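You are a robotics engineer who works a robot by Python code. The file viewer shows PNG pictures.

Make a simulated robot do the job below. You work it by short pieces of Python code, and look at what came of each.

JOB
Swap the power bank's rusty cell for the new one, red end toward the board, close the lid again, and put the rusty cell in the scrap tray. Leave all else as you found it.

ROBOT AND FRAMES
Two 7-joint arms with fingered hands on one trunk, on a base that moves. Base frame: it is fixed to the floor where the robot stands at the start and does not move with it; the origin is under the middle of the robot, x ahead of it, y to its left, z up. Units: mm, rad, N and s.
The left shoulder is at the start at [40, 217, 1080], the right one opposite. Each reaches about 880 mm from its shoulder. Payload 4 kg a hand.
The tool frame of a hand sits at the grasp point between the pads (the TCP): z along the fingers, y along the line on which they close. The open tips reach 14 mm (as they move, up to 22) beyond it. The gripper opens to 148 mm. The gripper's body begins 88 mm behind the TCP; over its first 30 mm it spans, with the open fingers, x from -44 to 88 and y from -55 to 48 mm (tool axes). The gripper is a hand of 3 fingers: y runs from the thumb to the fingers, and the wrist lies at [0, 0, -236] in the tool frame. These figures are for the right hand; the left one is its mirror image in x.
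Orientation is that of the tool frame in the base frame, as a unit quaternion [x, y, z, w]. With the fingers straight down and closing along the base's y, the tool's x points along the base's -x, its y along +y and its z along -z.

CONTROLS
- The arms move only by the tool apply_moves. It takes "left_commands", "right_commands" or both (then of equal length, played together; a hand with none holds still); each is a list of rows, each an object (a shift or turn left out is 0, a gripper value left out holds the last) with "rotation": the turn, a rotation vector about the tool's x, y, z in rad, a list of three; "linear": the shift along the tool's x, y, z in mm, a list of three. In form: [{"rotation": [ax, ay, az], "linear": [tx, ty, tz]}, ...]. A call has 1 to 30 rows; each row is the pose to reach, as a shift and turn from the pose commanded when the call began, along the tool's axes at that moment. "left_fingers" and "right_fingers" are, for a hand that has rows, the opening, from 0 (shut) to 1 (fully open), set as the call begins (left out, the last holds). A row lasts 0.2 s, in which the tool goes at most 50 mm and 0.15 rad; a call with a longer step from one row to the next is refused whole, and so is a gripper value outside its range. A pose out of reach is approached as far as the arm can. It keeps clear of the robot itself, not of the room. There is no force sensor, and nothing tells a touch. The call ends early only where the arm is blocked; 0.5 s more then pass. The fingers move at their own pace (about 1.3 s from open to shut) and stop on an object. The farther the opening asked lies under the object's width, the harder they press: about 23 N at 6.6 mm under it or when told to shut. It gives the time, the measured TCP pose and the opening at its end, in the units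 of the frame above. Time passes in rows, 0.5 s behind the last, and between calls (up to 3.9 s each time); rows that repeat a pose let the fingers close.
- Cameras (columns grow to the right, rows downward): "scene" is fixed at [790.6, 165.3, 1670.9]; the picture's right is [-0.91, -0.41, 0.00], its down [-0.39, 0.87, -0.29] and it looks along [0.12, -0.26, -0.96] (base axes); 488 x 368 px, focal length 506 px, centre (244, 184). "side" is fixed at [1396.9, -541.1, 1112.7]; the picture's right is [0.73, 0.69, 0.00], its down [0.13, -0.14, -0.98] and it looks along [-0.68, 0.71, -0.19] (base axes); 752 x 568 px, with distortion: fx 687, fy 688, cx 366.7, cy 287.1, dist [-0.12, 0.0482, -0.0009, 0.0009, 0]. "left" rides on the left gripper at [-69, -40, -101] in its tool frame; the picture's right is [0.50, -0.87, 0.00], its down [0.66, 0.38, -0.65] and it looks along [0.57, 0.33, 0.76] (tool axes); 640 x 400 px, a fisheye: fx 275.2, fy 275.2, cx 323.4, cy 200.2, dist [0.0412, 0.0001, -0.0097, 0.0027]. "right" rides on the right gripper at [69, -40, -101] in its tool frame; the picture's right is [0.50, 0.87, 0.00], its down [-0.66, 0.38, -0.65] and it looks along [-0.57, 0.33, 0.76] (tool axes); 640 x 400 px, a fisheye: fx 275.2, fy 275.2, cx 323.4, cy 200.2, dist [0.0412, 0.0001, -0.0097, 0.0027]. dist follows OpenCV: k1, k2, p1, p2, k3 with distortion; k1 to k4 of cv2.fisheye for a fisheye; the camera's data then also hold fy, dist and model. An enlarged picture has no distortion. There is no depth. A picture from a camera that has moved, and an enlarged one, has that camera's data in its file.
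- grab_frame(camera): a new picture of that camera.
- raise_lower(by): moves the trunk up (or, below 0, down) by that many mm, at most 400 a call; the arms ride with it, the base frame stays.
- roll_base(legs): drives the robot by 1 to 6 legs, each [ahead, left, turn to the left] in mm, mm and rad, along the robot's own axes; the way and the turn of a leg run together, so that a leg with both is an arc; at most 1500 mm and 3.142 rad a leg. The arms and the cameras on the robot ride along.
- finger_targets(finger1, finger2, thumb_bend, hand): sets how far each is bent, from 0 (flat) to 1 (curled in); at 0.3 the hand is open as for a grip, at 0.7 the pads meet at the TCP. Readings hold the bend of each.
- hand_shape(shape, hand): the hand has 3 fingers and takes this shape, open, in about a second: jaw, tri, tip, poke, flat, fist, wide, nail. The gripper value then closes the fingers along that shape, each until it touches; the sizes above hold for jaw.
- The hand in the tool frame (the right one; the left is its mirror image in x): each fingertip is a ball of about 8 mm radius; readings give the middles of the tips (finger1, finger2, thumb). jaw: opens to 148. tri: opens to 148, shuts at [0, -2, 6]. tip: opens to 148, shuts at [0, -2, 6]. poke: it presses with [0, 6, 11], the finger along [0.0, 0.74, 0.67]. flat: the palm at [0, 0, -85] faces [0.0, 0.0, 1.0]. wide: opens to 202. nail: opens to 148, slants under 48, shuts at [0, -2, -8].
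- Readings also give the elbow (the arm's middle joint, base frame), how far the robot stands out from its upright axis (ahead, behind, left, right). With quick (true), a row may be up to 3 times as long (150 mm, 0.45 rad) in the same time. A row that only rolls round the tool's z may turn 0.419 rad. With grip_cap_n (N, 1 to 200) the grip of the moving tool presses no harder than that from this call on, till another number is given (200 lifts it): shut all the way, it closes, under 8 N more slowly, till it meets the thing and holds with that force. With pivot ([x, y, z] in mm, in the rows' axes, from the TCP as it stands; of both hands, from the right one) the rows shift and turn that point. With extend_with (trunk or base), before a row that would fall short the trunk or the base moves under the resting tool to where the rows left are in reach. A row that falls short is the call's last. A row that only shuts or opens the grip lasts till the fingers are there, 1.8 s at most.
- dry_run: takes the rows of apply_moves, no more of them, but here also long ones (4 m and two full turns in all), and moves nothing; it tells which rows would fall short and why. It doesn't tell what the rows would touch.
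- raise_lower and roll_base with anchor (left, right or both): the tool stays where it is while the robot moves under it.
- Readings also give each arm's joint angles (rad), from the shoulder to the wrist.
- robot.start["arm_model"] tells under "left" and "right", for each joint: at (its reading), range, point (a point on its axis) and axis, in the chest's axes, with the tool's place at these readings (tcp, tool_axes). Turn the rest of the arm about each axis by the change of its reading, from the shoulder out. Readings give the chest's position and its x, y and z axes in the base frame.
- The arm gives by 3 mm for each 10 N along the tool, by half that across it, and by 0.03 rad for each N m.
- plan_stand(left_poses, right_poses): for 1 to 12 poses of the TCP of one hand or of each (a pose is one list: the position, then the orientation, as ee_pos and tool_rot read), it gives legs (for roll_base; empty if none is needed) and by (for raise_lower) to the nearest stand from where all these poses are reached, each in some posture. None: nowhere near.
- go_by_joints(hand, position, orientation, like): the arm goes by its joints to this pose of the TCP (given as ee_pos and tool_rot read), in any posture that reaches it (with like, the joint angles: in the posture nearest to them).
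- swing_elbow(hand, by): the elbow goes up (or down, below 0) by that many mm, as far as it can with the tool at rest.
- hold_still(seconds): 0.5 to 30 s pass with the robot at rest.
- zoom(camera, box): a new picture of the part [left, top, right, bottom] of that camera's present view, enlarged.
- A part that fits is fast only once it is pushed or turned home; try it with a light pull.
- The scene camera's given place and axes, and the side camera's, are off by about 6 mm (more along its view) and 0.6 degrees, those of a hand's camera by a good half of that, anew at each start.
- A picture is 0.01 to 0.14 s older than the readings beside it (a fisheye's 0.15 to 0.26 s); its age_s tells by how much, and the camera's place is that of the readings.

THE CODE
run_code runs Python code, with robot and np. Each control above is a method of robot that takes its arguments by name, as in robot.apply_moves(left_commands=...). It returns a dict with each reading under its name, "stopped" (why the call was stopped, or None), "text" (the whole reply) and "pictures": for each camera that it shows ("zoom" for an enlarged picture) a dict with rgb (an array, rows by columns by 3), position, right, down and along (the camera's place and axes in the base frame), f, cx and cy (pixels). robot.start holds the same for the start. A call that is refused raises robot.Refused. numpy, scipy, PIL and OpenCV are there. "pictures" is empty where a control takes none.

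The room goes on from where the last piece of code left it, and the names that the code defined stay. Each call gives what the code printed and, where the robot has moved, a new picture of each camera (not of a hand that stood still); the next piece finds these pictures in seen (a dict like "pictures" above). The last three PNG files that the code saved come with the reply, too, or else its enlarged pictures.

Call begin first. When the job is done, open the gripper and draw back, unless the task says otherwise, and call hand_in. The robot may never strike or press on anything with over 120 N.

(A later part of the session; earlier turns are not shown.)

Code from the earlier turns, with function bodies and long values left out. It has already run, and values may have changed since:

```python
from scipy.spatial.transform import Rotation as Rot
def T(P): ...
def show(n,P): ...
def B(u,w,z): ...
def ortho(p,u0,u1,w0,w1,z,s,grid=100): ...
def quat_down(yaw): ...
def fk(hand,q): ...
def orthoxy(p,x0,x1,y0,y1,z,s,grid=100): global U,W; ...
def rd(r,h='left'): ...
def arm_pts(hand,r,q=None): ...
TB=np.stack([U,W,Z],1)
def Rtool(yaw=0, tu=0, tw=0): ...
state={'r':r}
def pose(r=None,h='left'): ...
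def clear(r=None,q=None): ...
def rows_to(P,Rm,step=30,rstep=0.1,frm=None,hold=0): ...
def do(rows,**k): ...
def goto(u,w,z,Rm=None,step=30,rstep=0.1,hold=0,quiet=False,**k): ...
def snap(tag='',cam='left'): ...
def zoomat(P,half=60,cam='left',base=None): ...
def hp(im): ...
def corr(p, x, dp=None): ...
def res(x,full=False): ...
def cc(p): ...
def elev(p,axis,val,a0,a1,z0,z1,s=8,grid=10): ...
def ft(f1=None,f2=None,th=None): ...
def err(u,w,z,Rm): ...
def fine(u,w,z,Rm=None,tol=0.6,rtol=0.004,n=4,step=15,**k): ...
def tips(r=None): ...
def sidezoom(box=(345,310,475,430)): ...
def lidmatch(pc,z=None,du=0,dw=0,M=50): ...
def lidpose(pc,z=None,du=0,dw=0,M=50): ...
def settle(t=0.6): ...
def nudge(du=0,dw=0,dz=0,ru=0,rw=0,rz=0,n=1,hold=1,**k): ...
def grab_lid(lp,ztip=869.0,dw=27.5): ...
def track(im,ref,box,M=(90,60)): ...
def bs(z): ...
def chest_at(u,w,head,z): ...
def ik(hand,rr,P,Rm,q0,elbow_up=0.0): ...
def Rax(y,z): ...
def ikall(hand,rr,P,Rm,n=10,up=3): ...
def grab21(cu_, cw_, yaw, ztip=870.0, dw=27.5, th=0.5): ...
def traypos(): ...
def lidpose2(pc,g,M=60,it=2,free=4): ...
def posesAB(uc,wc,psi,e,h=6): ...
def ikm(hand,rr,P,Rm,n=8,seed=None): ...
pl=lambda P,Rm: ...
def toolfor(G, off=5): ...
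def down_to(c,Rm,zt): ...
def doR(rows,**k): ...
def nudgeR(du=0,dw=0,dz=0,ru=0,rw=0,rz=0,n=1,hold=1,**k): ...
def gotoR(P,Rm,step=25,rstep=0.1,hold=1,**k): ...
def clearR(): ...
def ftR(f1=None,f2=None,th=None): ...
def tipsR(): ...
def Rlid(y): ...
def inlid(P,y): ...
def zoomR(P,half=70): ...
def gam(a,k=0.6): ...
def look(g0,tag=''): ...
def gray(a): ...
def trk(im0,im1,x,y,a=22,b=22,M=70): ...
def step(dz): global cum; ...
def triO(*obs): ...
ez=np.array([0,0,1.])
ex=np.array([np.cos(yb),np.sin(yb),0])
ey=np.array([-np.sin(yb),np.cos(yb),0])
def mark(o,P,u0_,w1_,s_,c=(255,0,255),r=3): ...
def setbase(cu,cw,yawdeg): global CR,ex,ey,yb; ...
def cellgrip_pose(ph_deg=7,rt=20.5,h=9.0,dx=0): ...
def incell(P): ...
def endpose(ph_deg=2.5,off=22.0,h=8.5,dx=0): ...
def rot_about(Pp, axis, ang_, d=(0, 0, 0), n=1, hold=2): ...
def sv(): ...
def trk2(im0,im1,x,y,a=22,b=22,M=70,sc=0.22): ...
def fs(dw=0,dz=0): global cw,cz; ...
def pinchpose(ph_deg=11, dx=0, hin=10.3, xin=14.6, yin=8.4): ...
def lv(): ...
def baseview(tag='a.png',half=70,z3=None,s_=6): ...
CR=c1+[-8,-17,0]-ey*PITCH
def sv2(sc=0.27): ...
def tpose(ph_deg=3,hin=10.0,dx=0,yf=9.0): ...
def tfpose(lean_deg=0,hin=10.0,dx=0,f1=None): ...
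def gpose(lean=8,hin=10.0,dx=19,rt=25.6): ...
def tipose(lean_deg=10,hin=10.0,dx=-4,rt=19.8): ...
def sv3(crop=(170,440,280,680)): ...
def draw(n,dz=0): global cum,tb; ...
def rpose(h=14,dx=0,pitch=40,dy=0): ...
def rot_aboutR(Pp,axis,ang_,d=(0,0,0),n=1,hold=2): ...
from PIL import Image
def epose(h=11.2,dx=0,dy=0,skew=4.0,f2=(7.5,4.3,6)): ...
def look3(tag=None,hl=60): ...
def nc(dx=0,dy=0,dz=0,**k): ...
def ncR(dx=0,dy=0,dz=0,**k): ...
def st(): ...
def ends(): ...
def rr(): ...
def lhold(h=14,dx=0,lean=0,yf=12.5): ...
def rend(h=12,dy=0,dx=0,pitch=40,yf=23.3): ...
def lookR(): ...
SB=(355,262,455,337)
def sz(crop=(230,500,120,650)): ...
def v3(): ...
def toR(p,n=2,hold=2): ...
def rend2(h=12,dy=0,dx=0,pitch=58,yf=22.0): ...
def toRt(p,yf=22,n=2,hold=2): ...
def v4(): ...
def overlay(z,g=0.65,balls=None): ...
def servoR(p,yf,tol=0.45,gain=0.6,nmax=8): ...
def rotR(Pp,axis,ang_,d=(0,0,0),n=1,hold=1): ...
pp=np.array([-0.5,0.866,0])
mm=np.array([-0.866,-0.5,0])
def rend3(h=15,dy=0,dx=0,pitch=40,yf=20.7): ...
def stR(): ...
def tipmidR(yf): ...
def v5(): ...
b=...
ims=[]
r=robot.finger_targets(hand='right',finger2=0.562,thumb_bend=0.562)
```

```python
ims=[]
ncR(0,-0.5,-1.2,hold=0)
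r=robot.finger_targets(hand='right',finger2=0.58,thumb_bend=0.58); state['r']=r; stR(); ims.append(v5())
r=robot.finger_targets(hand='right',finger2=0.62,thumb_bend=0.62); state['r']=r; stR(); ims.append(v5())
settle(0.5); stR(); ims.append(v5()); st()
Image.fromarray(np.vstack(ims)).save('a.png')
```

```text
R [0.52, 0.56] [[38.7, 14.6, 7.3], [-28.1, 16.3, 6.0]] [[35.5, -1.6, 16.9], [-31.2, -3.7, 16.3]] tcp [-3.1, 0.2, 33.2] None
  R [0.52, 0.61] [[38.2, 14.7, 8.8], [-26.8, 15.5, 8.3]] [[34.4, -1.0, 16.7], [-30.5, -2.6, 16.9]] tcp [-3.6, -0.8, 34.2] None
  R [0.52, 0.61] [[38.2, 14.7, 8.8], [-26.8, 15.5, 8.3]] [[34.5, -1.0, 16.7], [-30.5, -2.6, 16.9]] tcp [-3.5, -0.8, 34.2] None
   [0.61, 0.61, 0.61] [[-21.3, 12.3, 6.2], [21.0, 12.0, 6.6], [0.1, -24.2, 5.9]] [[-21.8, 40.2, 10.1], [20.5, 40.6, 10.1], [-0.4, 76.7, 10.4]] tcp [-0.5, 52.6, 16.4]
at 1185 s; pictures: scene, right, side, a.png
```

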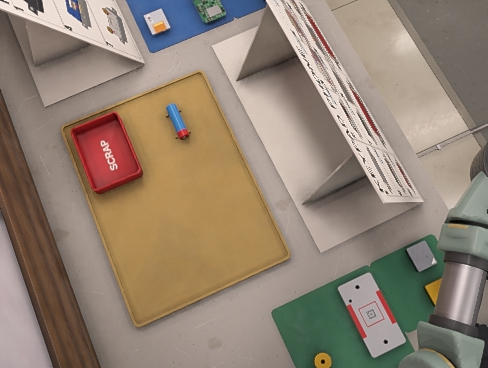

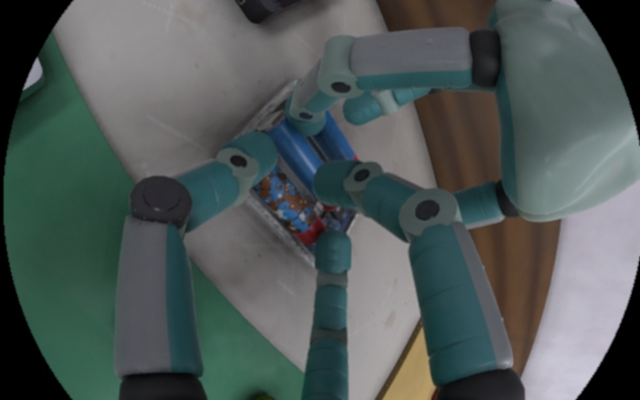

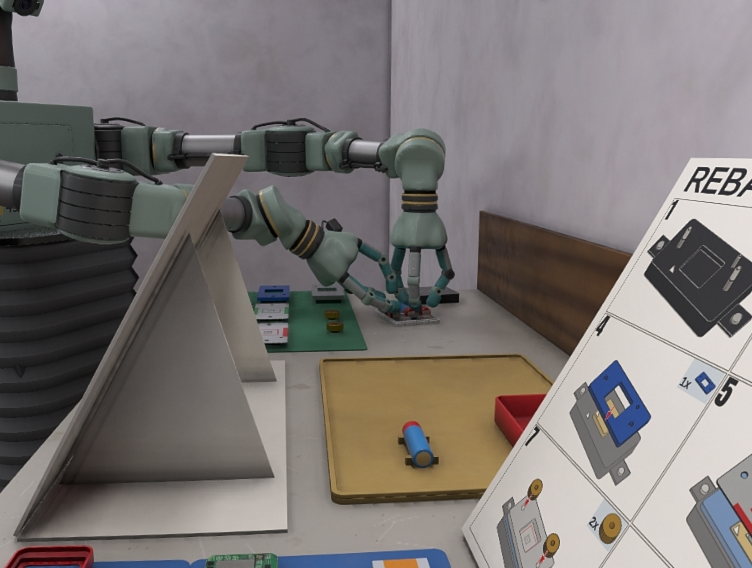

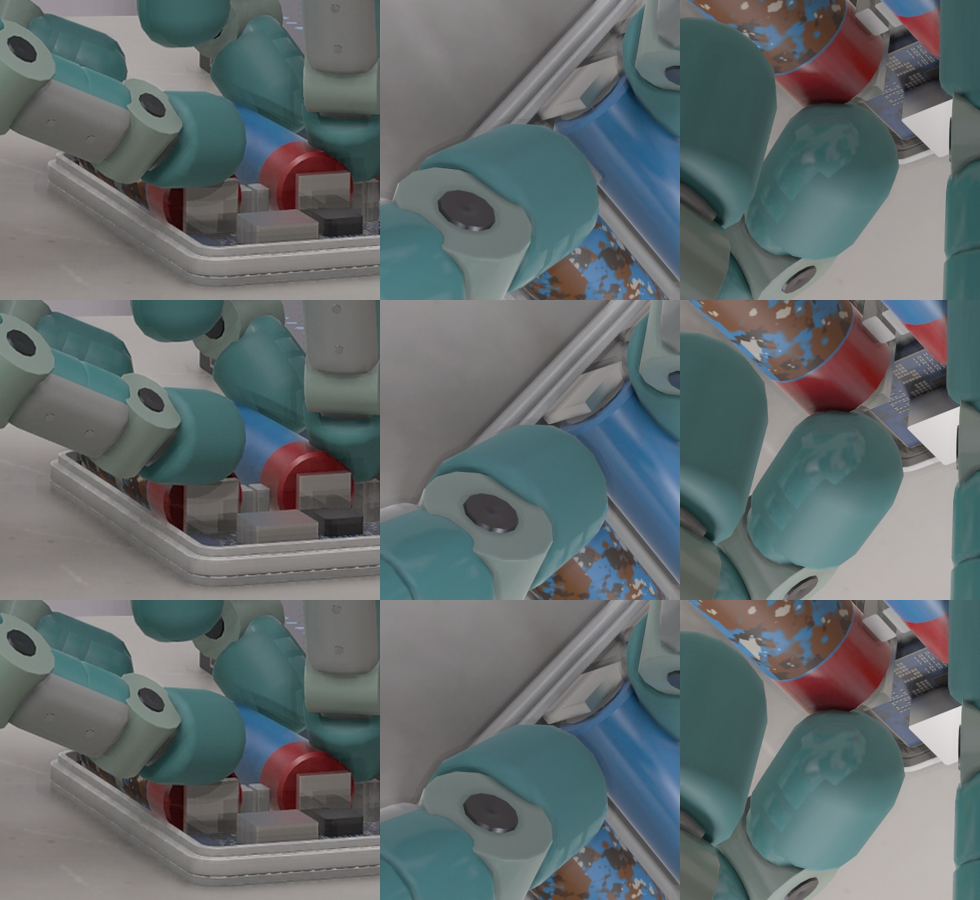

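```python
ims=[]; zc=0
for dz in (9,5,4,4,4):
    ncR(-0.5 if zc==0 else 0,0.18*dz,dz,n=2 if dz>6 else 1,hold=0); zc+=dz; print('cmd +',zc); stR(); ims.append(v5())
    tp=incell(tipsR())[1:]
    if tp[:,2].max()>24 or abs(tp[0,0]-tp[1,0])<58: break
Image.fromarray(np.vstack(ims)).save('a.png'); st()
```

```text
cmd + 9
  R [0.52, 0.61] [[37.0, 17.8, 9.7], [-28.6, 17.2, 9.5]] [[34.4, -0.1, 15.4], [-31.2, -0.3, 16.3]] tcp [-2.5, 1.4, 35.8] None
cmd + 14
  R [0.59, 0.66] [[22.5, 17.2, 8.2], [-17.6, 10.1, 9.9]] [[22.9, 0.8, 25.0], [-17.2, 6.1, 29.9]] tcp [0.4, 3.3, 43.8] None
   [0.61, 0.61, 0.61] [[-21.5, 13.1, 5.6], [20.8, 13.2, 5.9], [0.1, -24.2, 5.9]] [[-21.7, 40.5, 9.9], [20.6, 40.5, 9.8], [-0.2, 77.8, 9.4]] tcp [-0.2, 53.7, 15.5]
at 1186 s; pictures: scene, right, side, a.png
```

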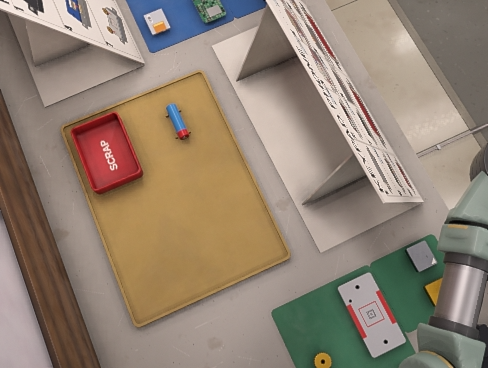

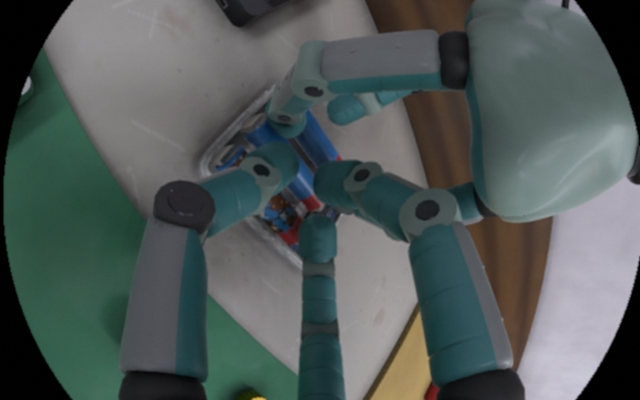

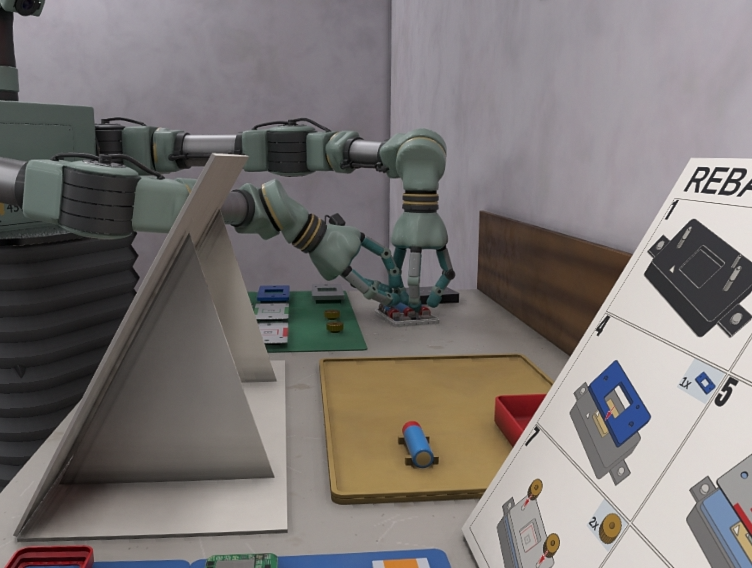

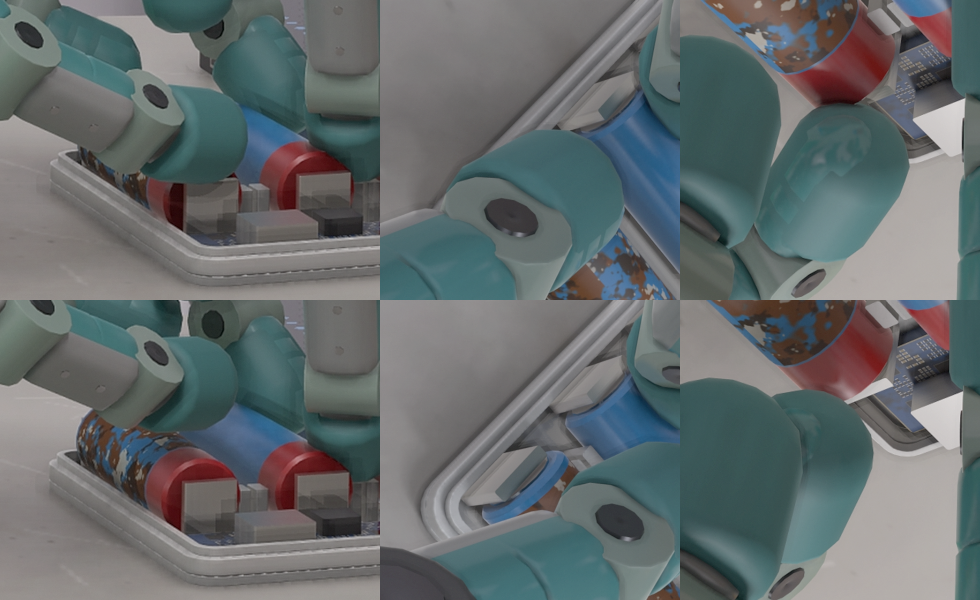

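```python
ftR(None,0.5,0.5); ncR(0,-40,40,n=3,hold=1)
Image.fromarray(gam(sidezoom((245,275,375,373))['rgb'],0.8)).save('a.png')
Image.fromarray(gam(sidezoom((372,290,432,335))['rgb'],0.8)).save('b.png')
z=robot.zoom(camera='scene',box=[90,0,300,120])['pictures']['zoom']; Image.fromarray(z['rgb']).save('c.png')
```

```text
R [0.72, 0.5, 0.5] [[3.3, 2.0, 4.0], [-38.3, 21.4, 5.8], [-0.5, -45.2, 6.1]] None
at 1188 s; pictures: scene, right, side, a.png, b.png, c.png
```

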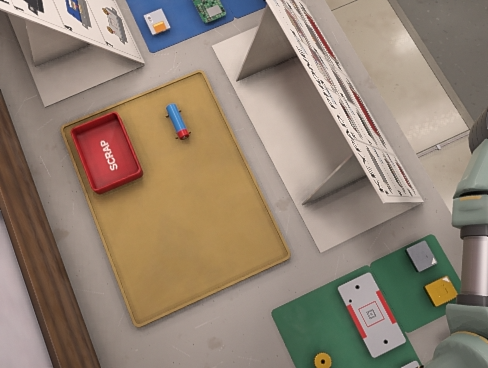

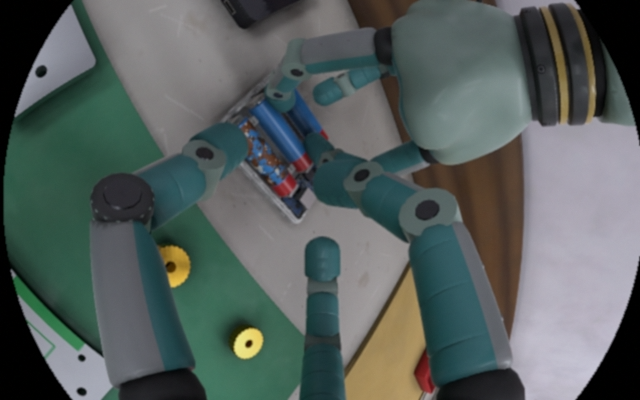

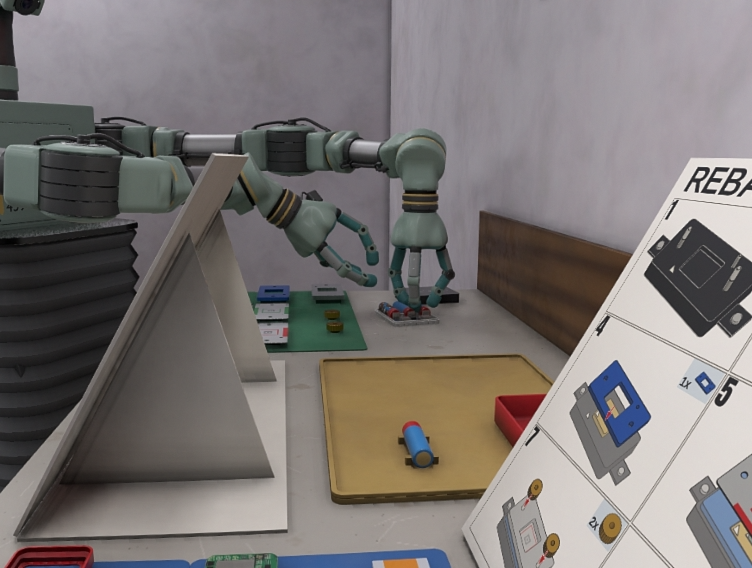

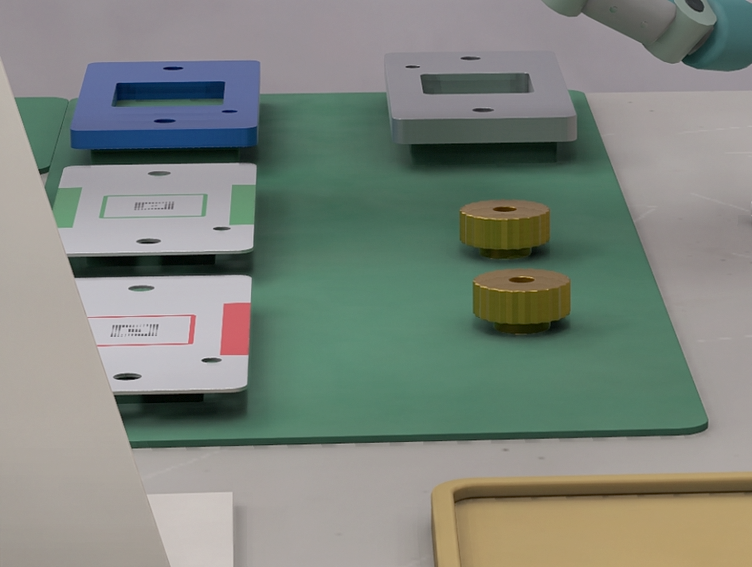

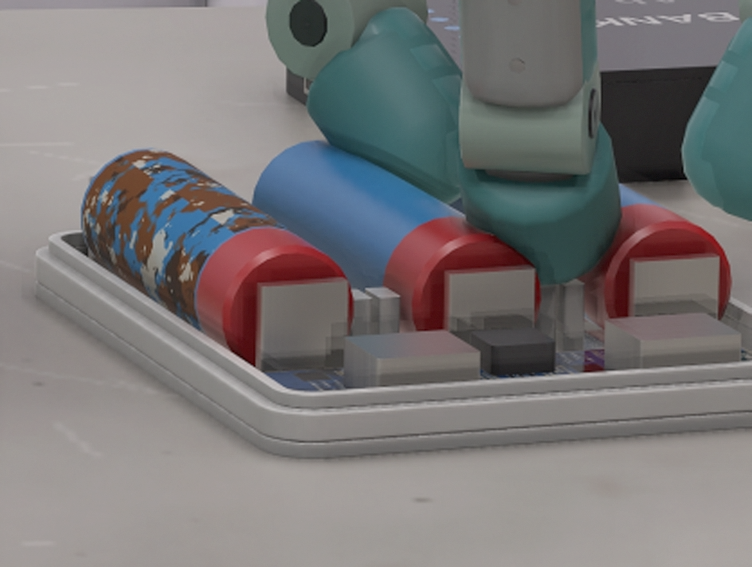

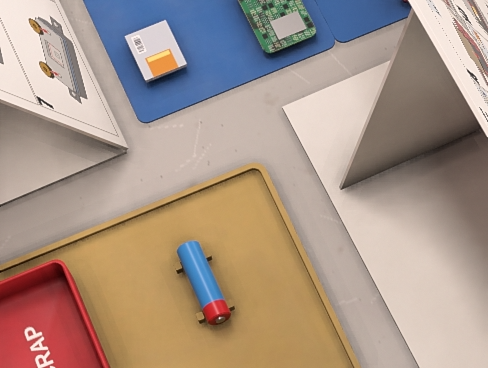

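```python
import inspect
z=cc(zoomat(B(*(CR+ey*10+[0,0,3])),110)); Image.fromarray(gam(z['rgb'],0.75)).save('a.png')
a=zoomR(B(*(CR+ez*5)),90); Image.fromarray(gam(a['rgb'],0.7)).save('b.png')
s_=sidezoom(SB); Image.fromarray(gam(s_['rgb'],0.8)).save('c.png')
st(); stR()
```

```text
[0.61, 0.61, 0.61] [[-20.4, 12.0, 5.9], [21.4, 11.3, 5.5], [0.1, -24.2, 5.9]] [[-21.1, 40.6, 9.6], [20.7, 41.4, 10.3], [-0.7, 76.8, 9.6]] tcp [-0.8, 52.7, 15.6]
  R [0.5, 0.5] [[37.7, 22.5, 5.8], [-38.9, 23.0, 6.1]] [[37.8, -43.6, 60.7], [-38.8, -43.8, 59.9]] tcp [0.1, -36.3, 82.6] None
at 1188 s; pictures: a.png, b.png, c.png
```

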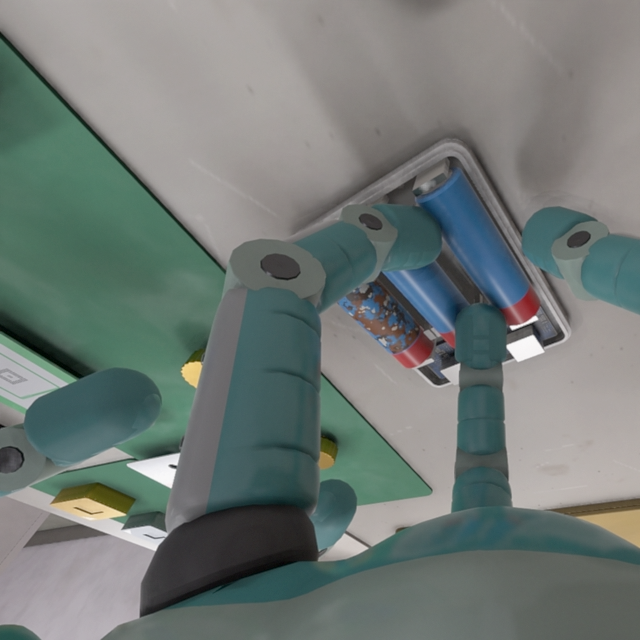

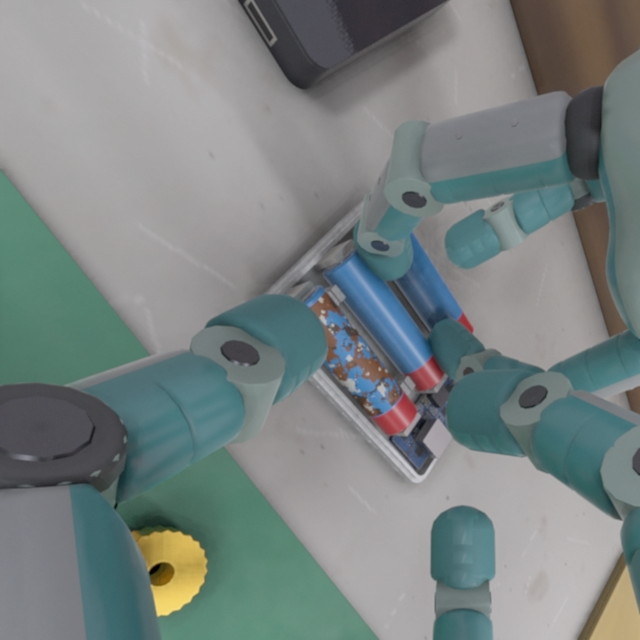

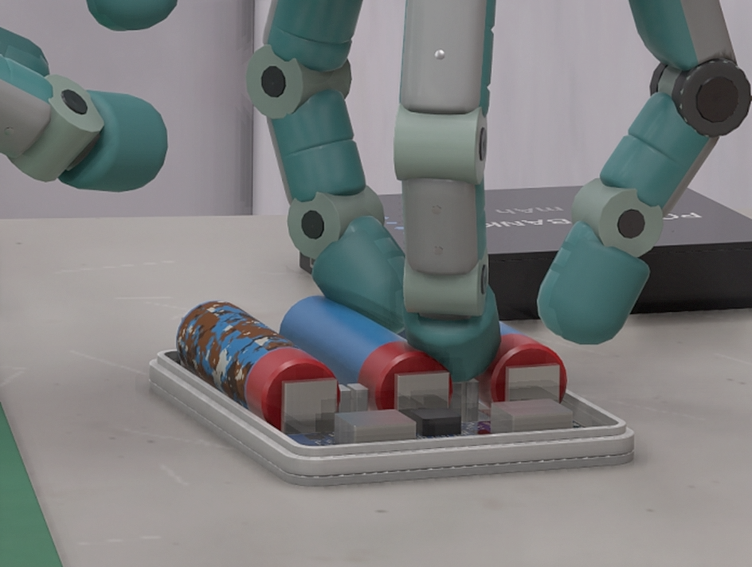

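```python
r=ncR(0,-45,35,n=3,hold=1); stR()
r=robot.hand_shape(shape='poke',hand='right'); state['r']=r
print(r['right_bend'] if 'right_bend' in r else None, r['right_fingertips'], r['right_grip_width'])
s_=robot.zoom(camera='side',box=[250,170,470,336])['pictures']['zoom']; Image.fromarray(gam(s_['rgb'],0.8)).save('a.png')
print(pp,mm,clearR(), r['right_joint angles'])
```

```text
R [0.5, 0.5] [[37.7, 22.5, 5.8], [-38.9, 23.0, 6.1]] [[37.4, -88.0, 95.4], [-39.1, -88.2, 94.8]] tcp [-0.3, -80.7, 117.4] None
[0.78, 0.78, 0.92] [[14.7, 8.0, -31.1], [-15.6, 8.8, -30.1], [0.2, 3.1, 5.0]] 0.0
[-0.5   0.87  0.  ] [-0.87 -0.5   0.  ] [186, 143, 201] [1.51, 0.049, -1.581, 1.703, 0.96, -1.215, 2.552]
at 1191 s; pictures: scene, right, side, a.png
```

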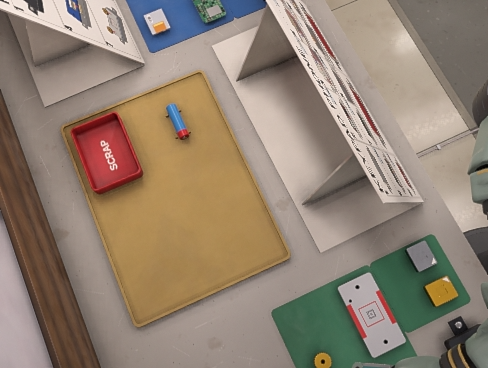

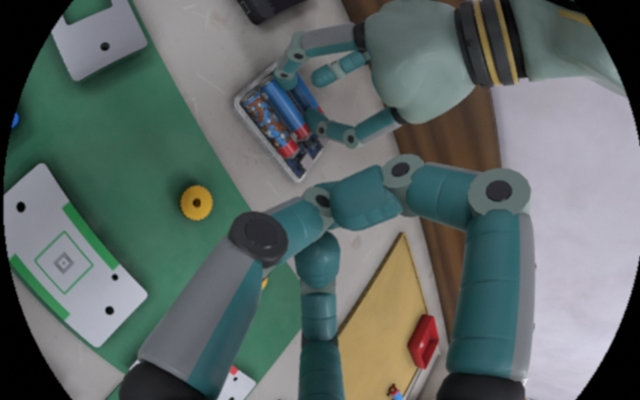

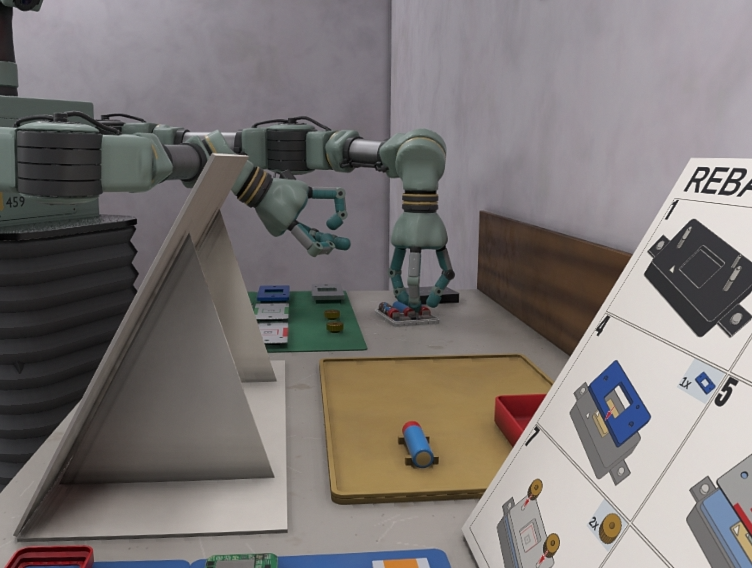

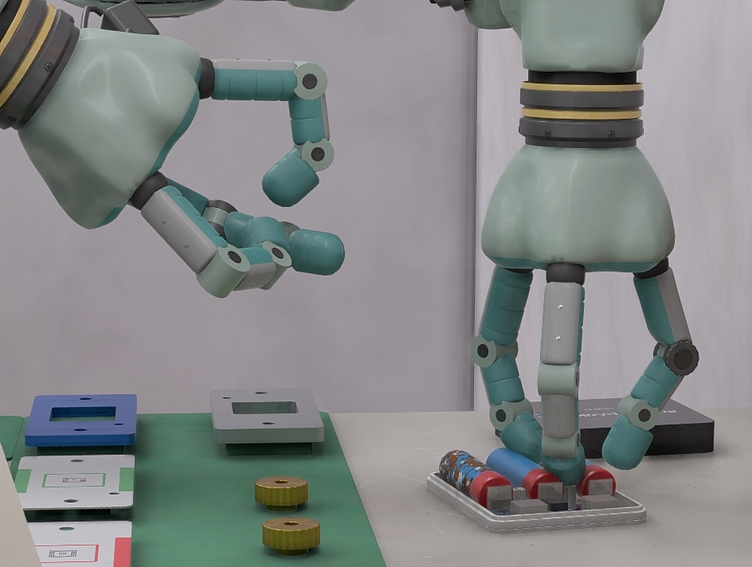

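```python
TIPP=np.array([0.2,3.1,5.0])
def rpoke(p,pitch=35,yaw=15):
    Rv=TB.T@rend3(pitch=pitch)[1]
    Rv=Rot.from_rotvec(ez*np.radians(yaw)).as_matrix()@Rv
    Pt=CR+ex*p[0]+ey*p[1]+ez*p[2]-Rv@TIPP
    return TB@Pt, TB@Rv
def thR():
    r=state['r']; P,Rm=pose(r,'right'); t=(np.array(r['right_fingertips'][2])@Rm.T+P)@TB-CR
    return np.array([t@ex,t@ey,t[2]])
def stT(tag=''):
    r=state['r']; print(tag,'thumb',thR().round(1),r['right_fingertips'][2],'L',incell(tips())[:2].tolist(),r['stopped'])
P,Rm=rpoke((-50,-12,40)); print(np.round(np.stack([ex,ey,ez])@TB.T@Rm,2))
gotoR(P,Rm,step=15,rstep=0.06); stT()
P,Rm=rpoke((-48,0,22)); gotoR(P,Rm,step=8,rstep=0.06,hold=2); stT()
print(state['r']['right_joint angles'])
s_=robot.zoom(camera='side',box=[300,200,470,328])['pictures']['zoom']; Image.fromarray(gam(s_['rgb'],0.8)).save('a.png')
a=zoomR(B(*(CR-ex*36+ez*8)),50); Image.fromarray(overlay(a,balls=tipsR()[2:])).save('b.png')
```

```text
[[-0.61  0.76 -0.21]
 [ 0.35  0.5   0.79]
 [ 0.71  0.41 -0.57]]
t 1193.3 stopped None | robot [151.9, -133.8, 0.311] uw [202.42  -0.97] trunk [-302.0, 204.0]
right tcp uwz [252.95 627.93 904.3 ] y [0.648, 0.641, 0.412] z [-0.365, 0.736, -0.57] grip 0.0 elbow [ 528.15  257.7  1079.3 ] q [1.421, -0.122, -1.688, 1.281, 1.023, -0.709, 2.0]
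clearR [152, 120, 213]
 thumb [-51.8 -13.8  39.5] [-0.5, 0.4, 6.3] L [[-21.1, 40.3, 9.7], [20.7, 41.2, 10.3]] None
t 1194.4 stopped None | robot [151.9, -133.8, 0.311] uw [202.42  -0.97] trunk [-306.0, 199.0]
right tcp uwz [253.04 640.61 883.9 ] y [0.646, 0.645, 0.408] z [-0.362, 0.73, -0.58] grip 0.0 elbow [ 511.3   264.23 1068.4 ] q [1.395, -0.164, -1.71, 1.169, 1.059, -0.646, 1.909]
clearR [147, 119, 219]
 thumb [-49.2  -1.5  19.1] [-0.5, 0.4, 6.3] L [[-20.9, 40.4, 9.6], [20.8, 41.2, 10.2]] None
[1.395, -0.164, -1.71, 1.169, 1.059, -0.646, 1.909]
at 1194 s; pictures: scene, right, side, a.png, b.png
```

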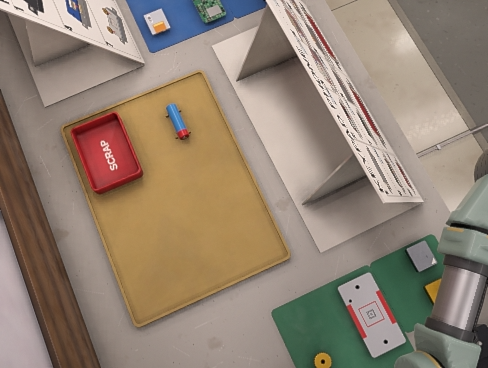

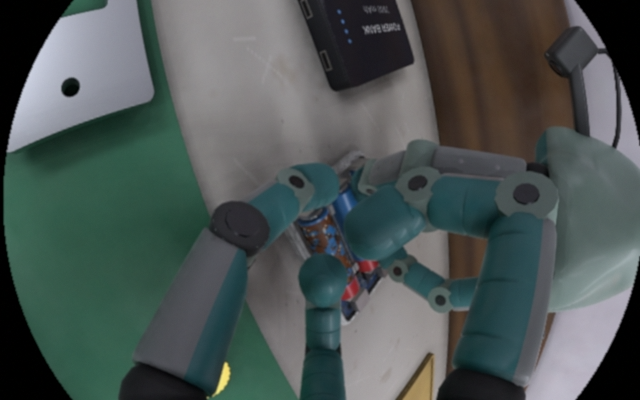

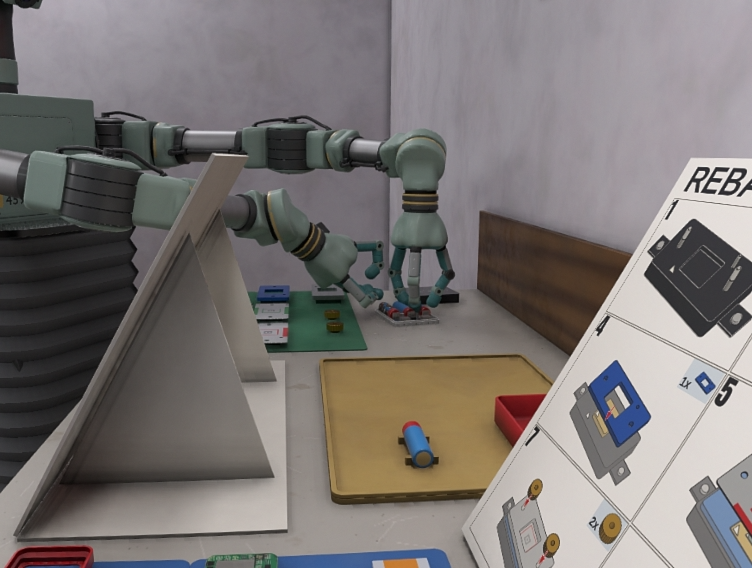

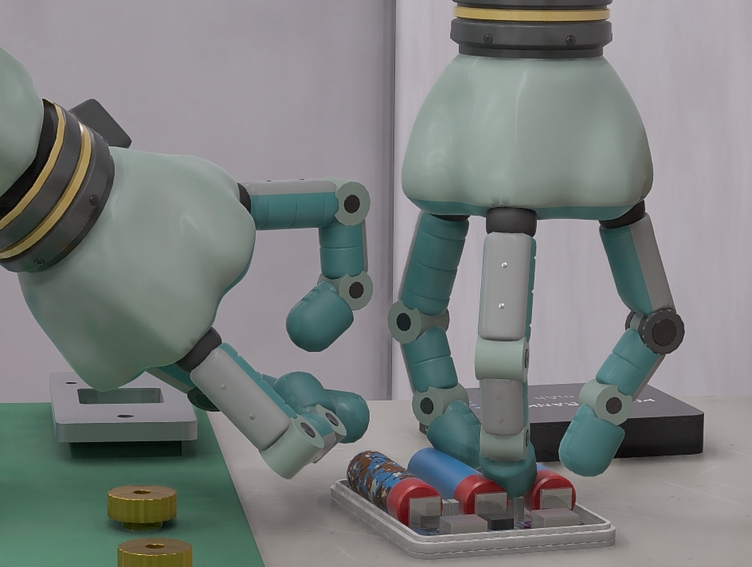

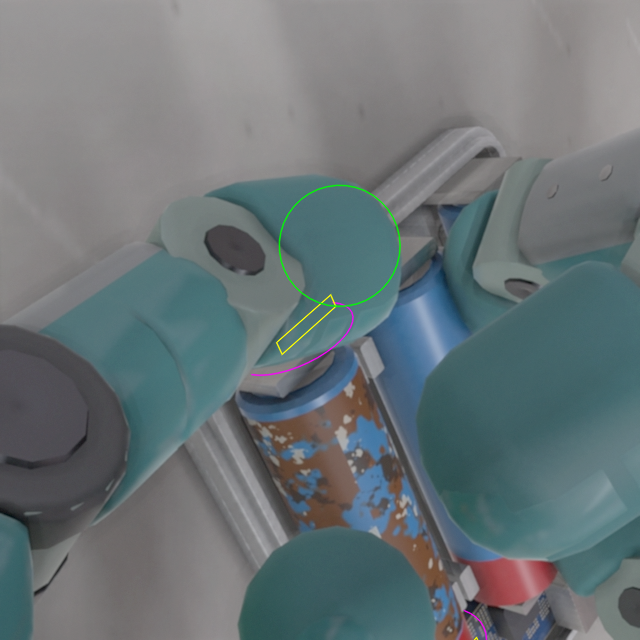

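```python
z3=baseview(half=100)
a=zoomR(B(*(CR+ez*8)),80); Image.fromarray(overlay(a,balls=tipsR()[2:])).save('b.png')
Image.fromarray(overlay(z3,balls=tipsR()[2:])).save('c.png')
```

```text
at 1194 s; pictures: a.png, b.png, c.png
```

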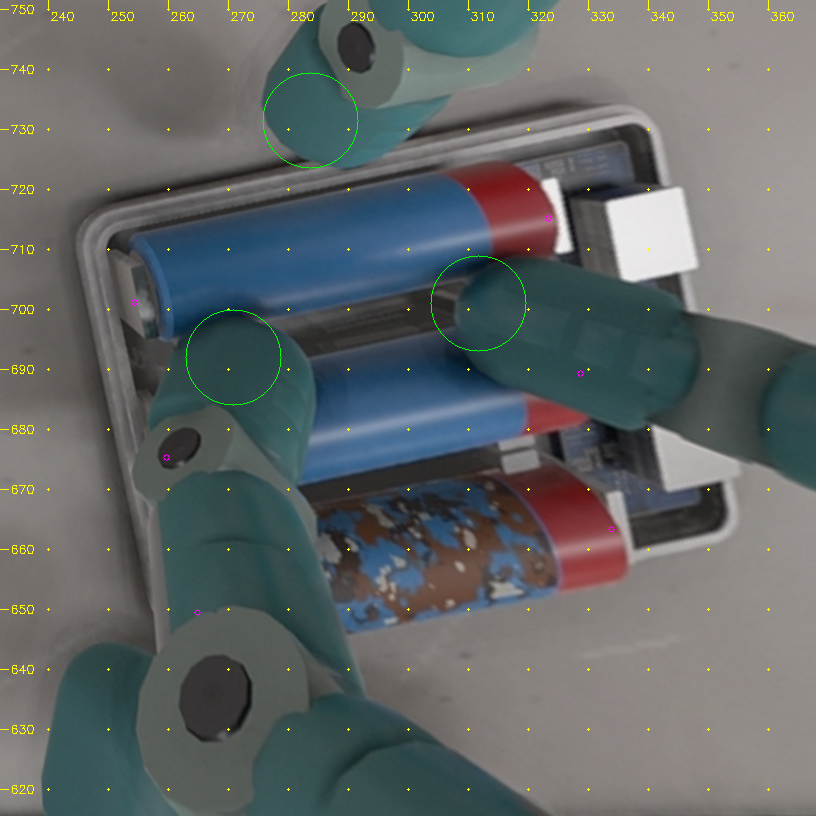

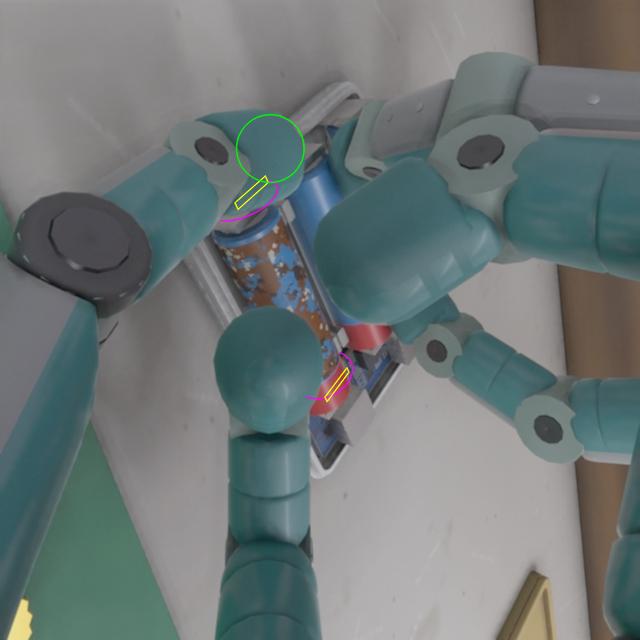

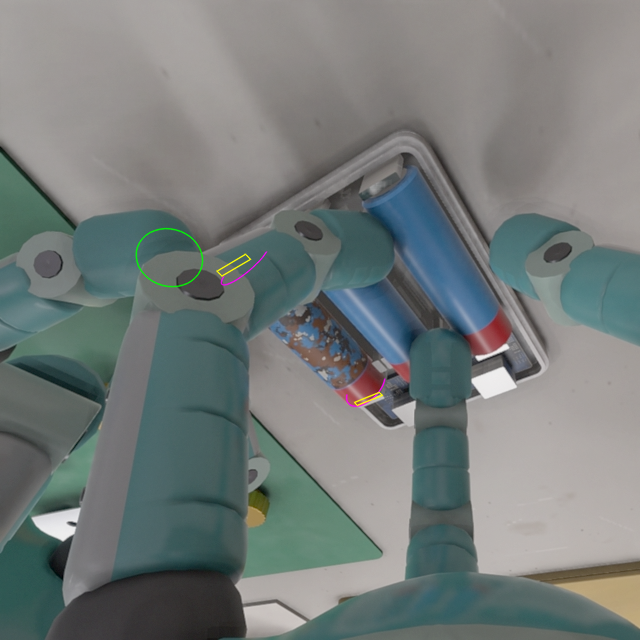

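```python
c_=CR+ex*1.5+ey*0.7; setbase(c_[0],c_[1],11.4)
def servoT(p,tol=0.5,gain=0.6,nmax=8):
    for i in range(nmax):
        e=np.array(p,float)-thR()
        if np.abs(e).max()<tol: break
        ncR(*(gain*e),n=1,hold=1)
    stT('servo %d'%i)
r=nc(0,0,-2,n=1,hold=1); st()
servoT((-47,1,16)); servoT((-46,1,12.5))
cmd=thR().copy()
def stepT(dx=0,dy=0,dz=0,**k):
    global cmd
    ncR(dx,dy,dz,**k); cmd=cmd+np.array([dx,dy,dz]); stT('cmd %s defl %s'%(cmd.round(1),(cmd-thR()).round(1)))
for i in range(6): stepT(1.5)
Image.fromarray(v5()).save('a.png')
```

```text
[0.61, 0.61, 0.61] [[-20.4, 12.0, 5.9], [21.4, 11.3, 5.5], [0.1, -24.2, 5.9]] [[-22.4, 39.5, 9.4], [19.4, 40.3, 10.2], [-2.0, 75.8, 9.3]] tcp [-2.1, 51.6, 15.4]
servo 7 thumb [-46.2   1.8  16.6] [-0.5, 0.4, 6.3] L [[-22.7, 39.7, 9.2], [19.1, 40.5, 10.0]] None
servo 3 thumb [-45.8   1.1  12.6] [-0.5, 0.4, 6.3] L [[-22.1, 40.4, 10.5], [20.0, 40.3, 10.6]] None
cmd [-44.3   1.1  12.6] defl [ 1.5 -0.1 -0.4] thumb [-45.8   1.2  13. ] [-0.5, 0.4, 6.3] L [[-20.6, 40.0, 10.0], [21.1, 40.3, 11.1]] None
cmd [-42.8   1.1  12.6] defl [-0.  -0.6 -0.3] thumb [-42.8   1.7  12.9] [-0.5, 0.4, 6.3] L [[-22.6, 39.0, 10.0], [19.0, 39.3, 10.9]] None
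cmd [-41.3   1.1  12.6] defl [-0.1 -0.2  2.2] thumb [-41.2   1.3  10.4] [-0.5, 0.4, 6.3] L [[-22.6, 39.0, 9.9], [19.1, 39.3, 10.8]] None
cmd [-39.8   1.1  12.6] defl [-0.2 -0.9  0.1] thumb [-39.6   2.   12.5] [-0.5, 0.4, 6.3] L [[-22.6, 39.0, 9.9], [19.1, 39.3, 10.8]] None
cmd [-38.3   1.1  12.6] defl [1.3 1.2 0.5] thumb [-39.6  -0.1  12.1] [-0.5, 0.4, 6.3] L [[-22.5, 39.0, 9.8], [19.1, 39.3, 10.9]] None
cmd [-36.8   1.1  12.6] defl [ 3.1  0.2 -0.3] thumb [-39.8   0.9  12.8] [-0.4, -1.0, 6.2] L [[-22.6, 39.0, 9.8], [19.1, 39.3, 10.9]] None
at 1206 s; pictures: scene, right, side, a.png
```

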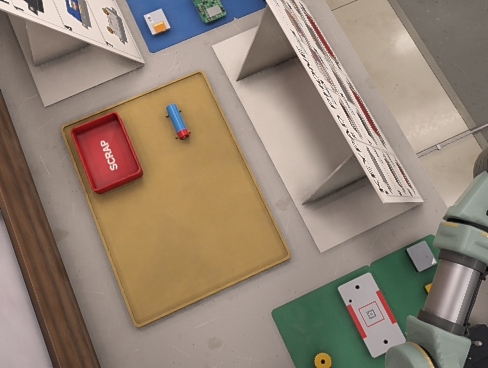

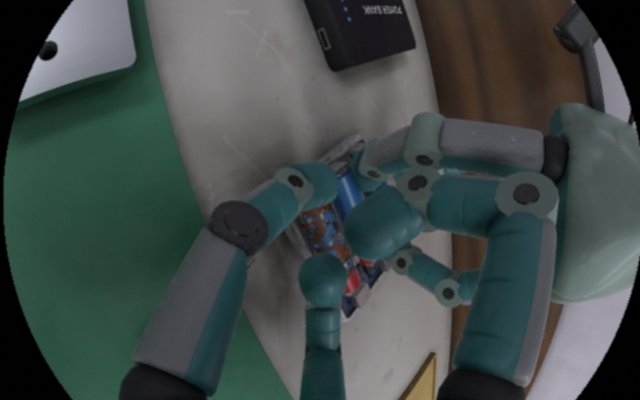

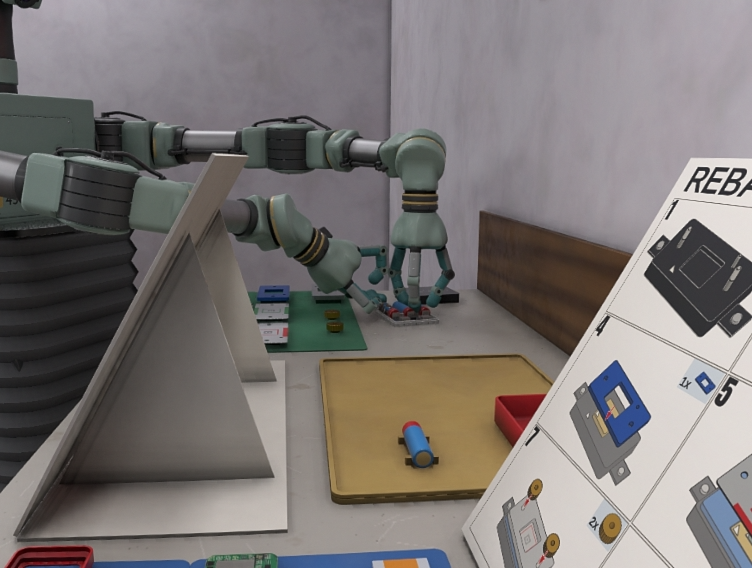

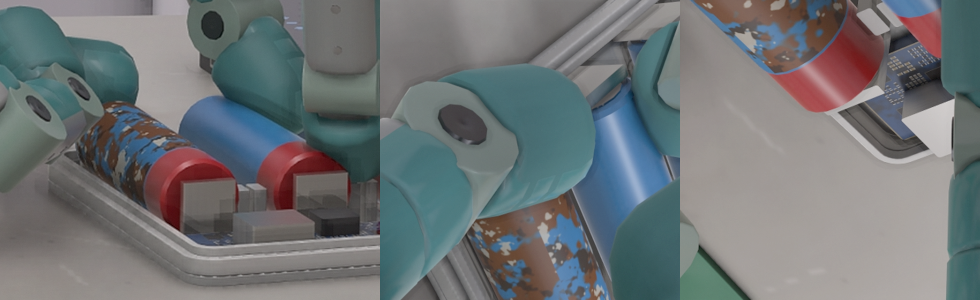

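```python
stepT(0.5,0,-1.5)
for i in range(3): stepT(1.5,0.3,0.2); print(state['r']['right_bend'])
Image.fromarray(v5()).save('a.png')
```

```text
cmd [-36.3   1.1  11.1] defl [ 1.2  1.3 -1.5] thumb [-37.5  -0.2  12.5] [-0.4, 0.3, 6.6] L [[-22.5, 38.9, 9.8], [19.2, 39.2, 10.9]] None
cmd [-34.8   1.4  11.3] defl [ 4.1  1.5 -0.1] thumb [-38.9  -0.1  11.4] [-0.3, -1.6, 5.8] L [[-22.9, 39.0, 9.6], [18.8, 39.3, 10.5]] None
[0.78, 0.78, 0.89]
cmd [-33.3   1.7  11.5] defl [ 5.2  1.6 -0.2] thumb [-38.5   0.1  11.7] [-0.3, -1.6, 5.8] L [[-22.5, 38.9, 9.7], [19.2, 39.2, 10.8]] None
[0.78, 0.78, 0.89]
cmd [-31.8   2.   11.7] defl [ 6.3  1.7 -0.5] thumb [-38.1   0.3  12.2] [-0.3, -1.6, 5.8] L [[-22.1, 38.8, 9.9], [18.1, 38.9, 10.7]] None
[0.78, 0.78, 0.89]
at 1209 s; pictures: scene, side, a.png
```

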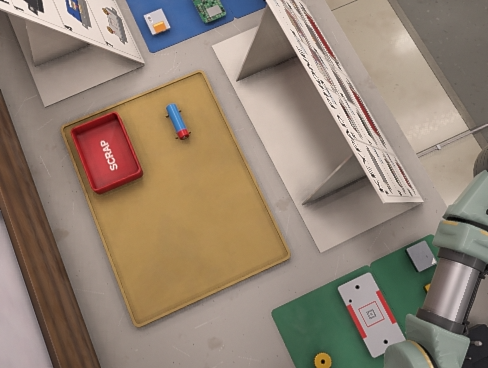

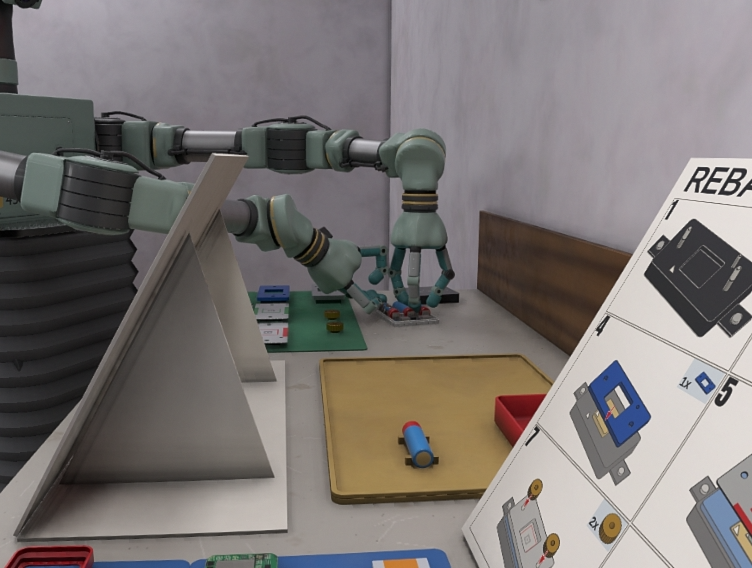

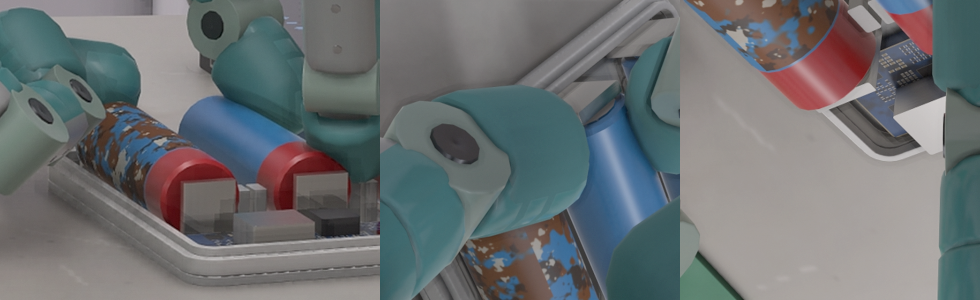

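```python
ims=[]
def sv(): return gam(sidezoom(SB)['rgb'],0.8)[200:500,100:480]
ims.append(sv())
for i in range(7):
    stepT(0.3,-0.25,1.0,hold=0); ims.append(sv())
    if thR()[2]>17: break
while len(ims)%4: ims.append(ims[0]*0)
Image.fromarray(np.vstack([np.hstack(ims[i:i+4]) for i in range(0,len(ims),4)])).save('a.png')
```

```text
cmd [-31.5   1.8  12.7] defl [6.3 1.2 0.3] thumb [-37.8   0.6  12.4] [-0.3, -1.6, 5.8] L [[-22.6, 39.0, 9.6], [18.6, 38.7, 11.0]] None
cmd [-31.2   1.5  13.7] defl [-1.6 -1.3 -4.2] thumb [-29.6   2.8  17.8] [-0.2, 4.3, 4.3] L [[-22.7, 39.1, 9.7], [18.6, 38.7, 10.9]] None
at 1211 s; pictures: scene, right, side, a.png
```

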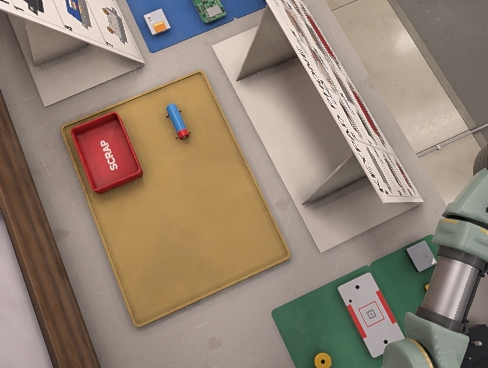

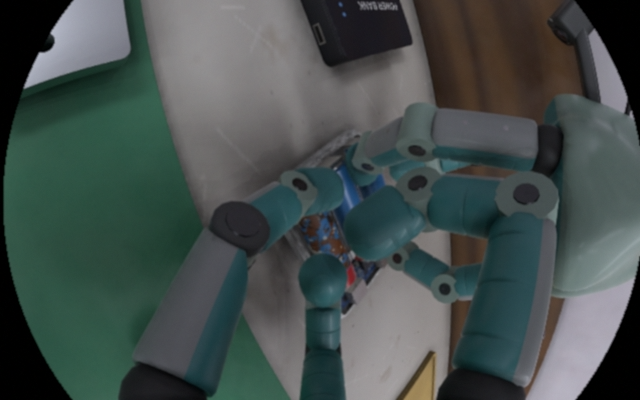

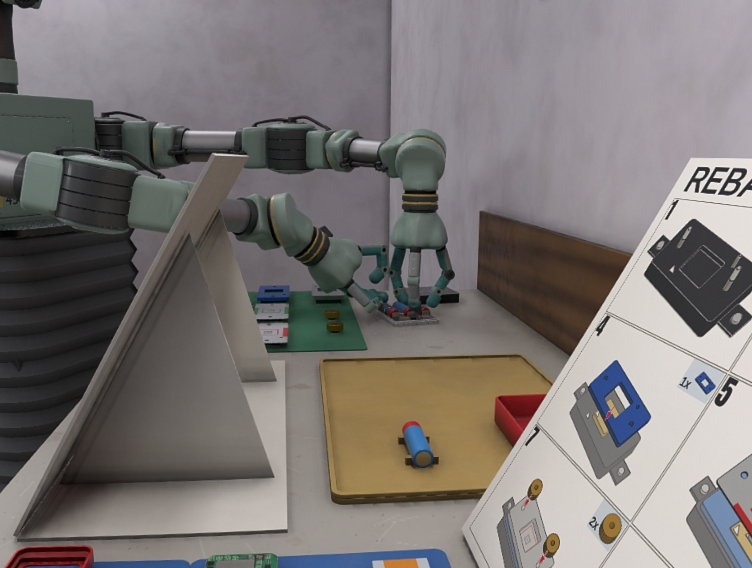

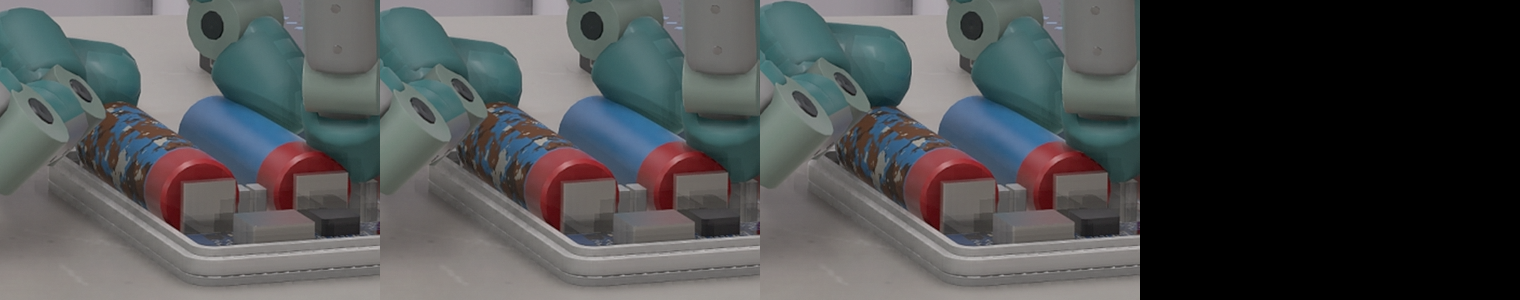

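```python
r=ncR(-4,-6,12,n=2,hold=0); r=ncR(0,-40,35,n=3,hold=1); stT()
TIPP=np.array([-0.4,1.0,6.0])
def orient(p,psi,rho):
    p,psi,rho=np.radians([p,psi,rho])
    f=-ex*np.sin(psi)+ey*np.cos(psi); l0=ex*np.cos(psi)+ey*np.sin(psi)
    z=f*np.cos(p)-ez*np.sin(p); c0=-(f*np.sin(p)+ez*np.cos(p))
    c=c0*np.cos(rho)+l0*np.sin(rho)
    return np.stack([np.cross(c,z),c,z],1)
def rp(p,Rv):
    return TB@(CR+ex*p[0]+ey*p[1]+ez*p[2]-Rv@TIPP), TB@Rv
Rv=orient(38,-20,12); E=np.stack([ex,ey,ez]); print(np.round(E@Rv,2))
P,Rm=rp((-45,-45,62),Rv)
rows=rows_to(P,Rm,15,0.12,frm=pose(h='right'),hold=1)
print(len(rows), robot.dry_run(right_commands=rows)['text'][:600])
```

```text
thumb [-36.5 -45.2  60.9] [-0.2, 0.2, 5.5] L [[-22.9, 39.0, 9.5], [18.3, 39.7, 9.8]] None
[[ 0.96 -0.01  0.27]
 [-0.21 -0.64  0.74]
 [ 0.16 -0.77 -0.62]]
21 right hand would fall short: row 12, 13, 14, 15, 16, 17, 18, 19, 20, 21 (row 12: the arm would meet the robot's body; short by 1.0 mm and 0.105 rad; another posture of the arm reaches the last pose; with extend_with the robot looks for a place from which the rows are in reach)
right fingertips at the last pose, as now bent (base frame): [[586.0, 245.0, 942.0], [561.0, 267.0, 937.0], [599.0, 281.0, 924.0]]
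at 1213 s; pictures: scene, right, side
```

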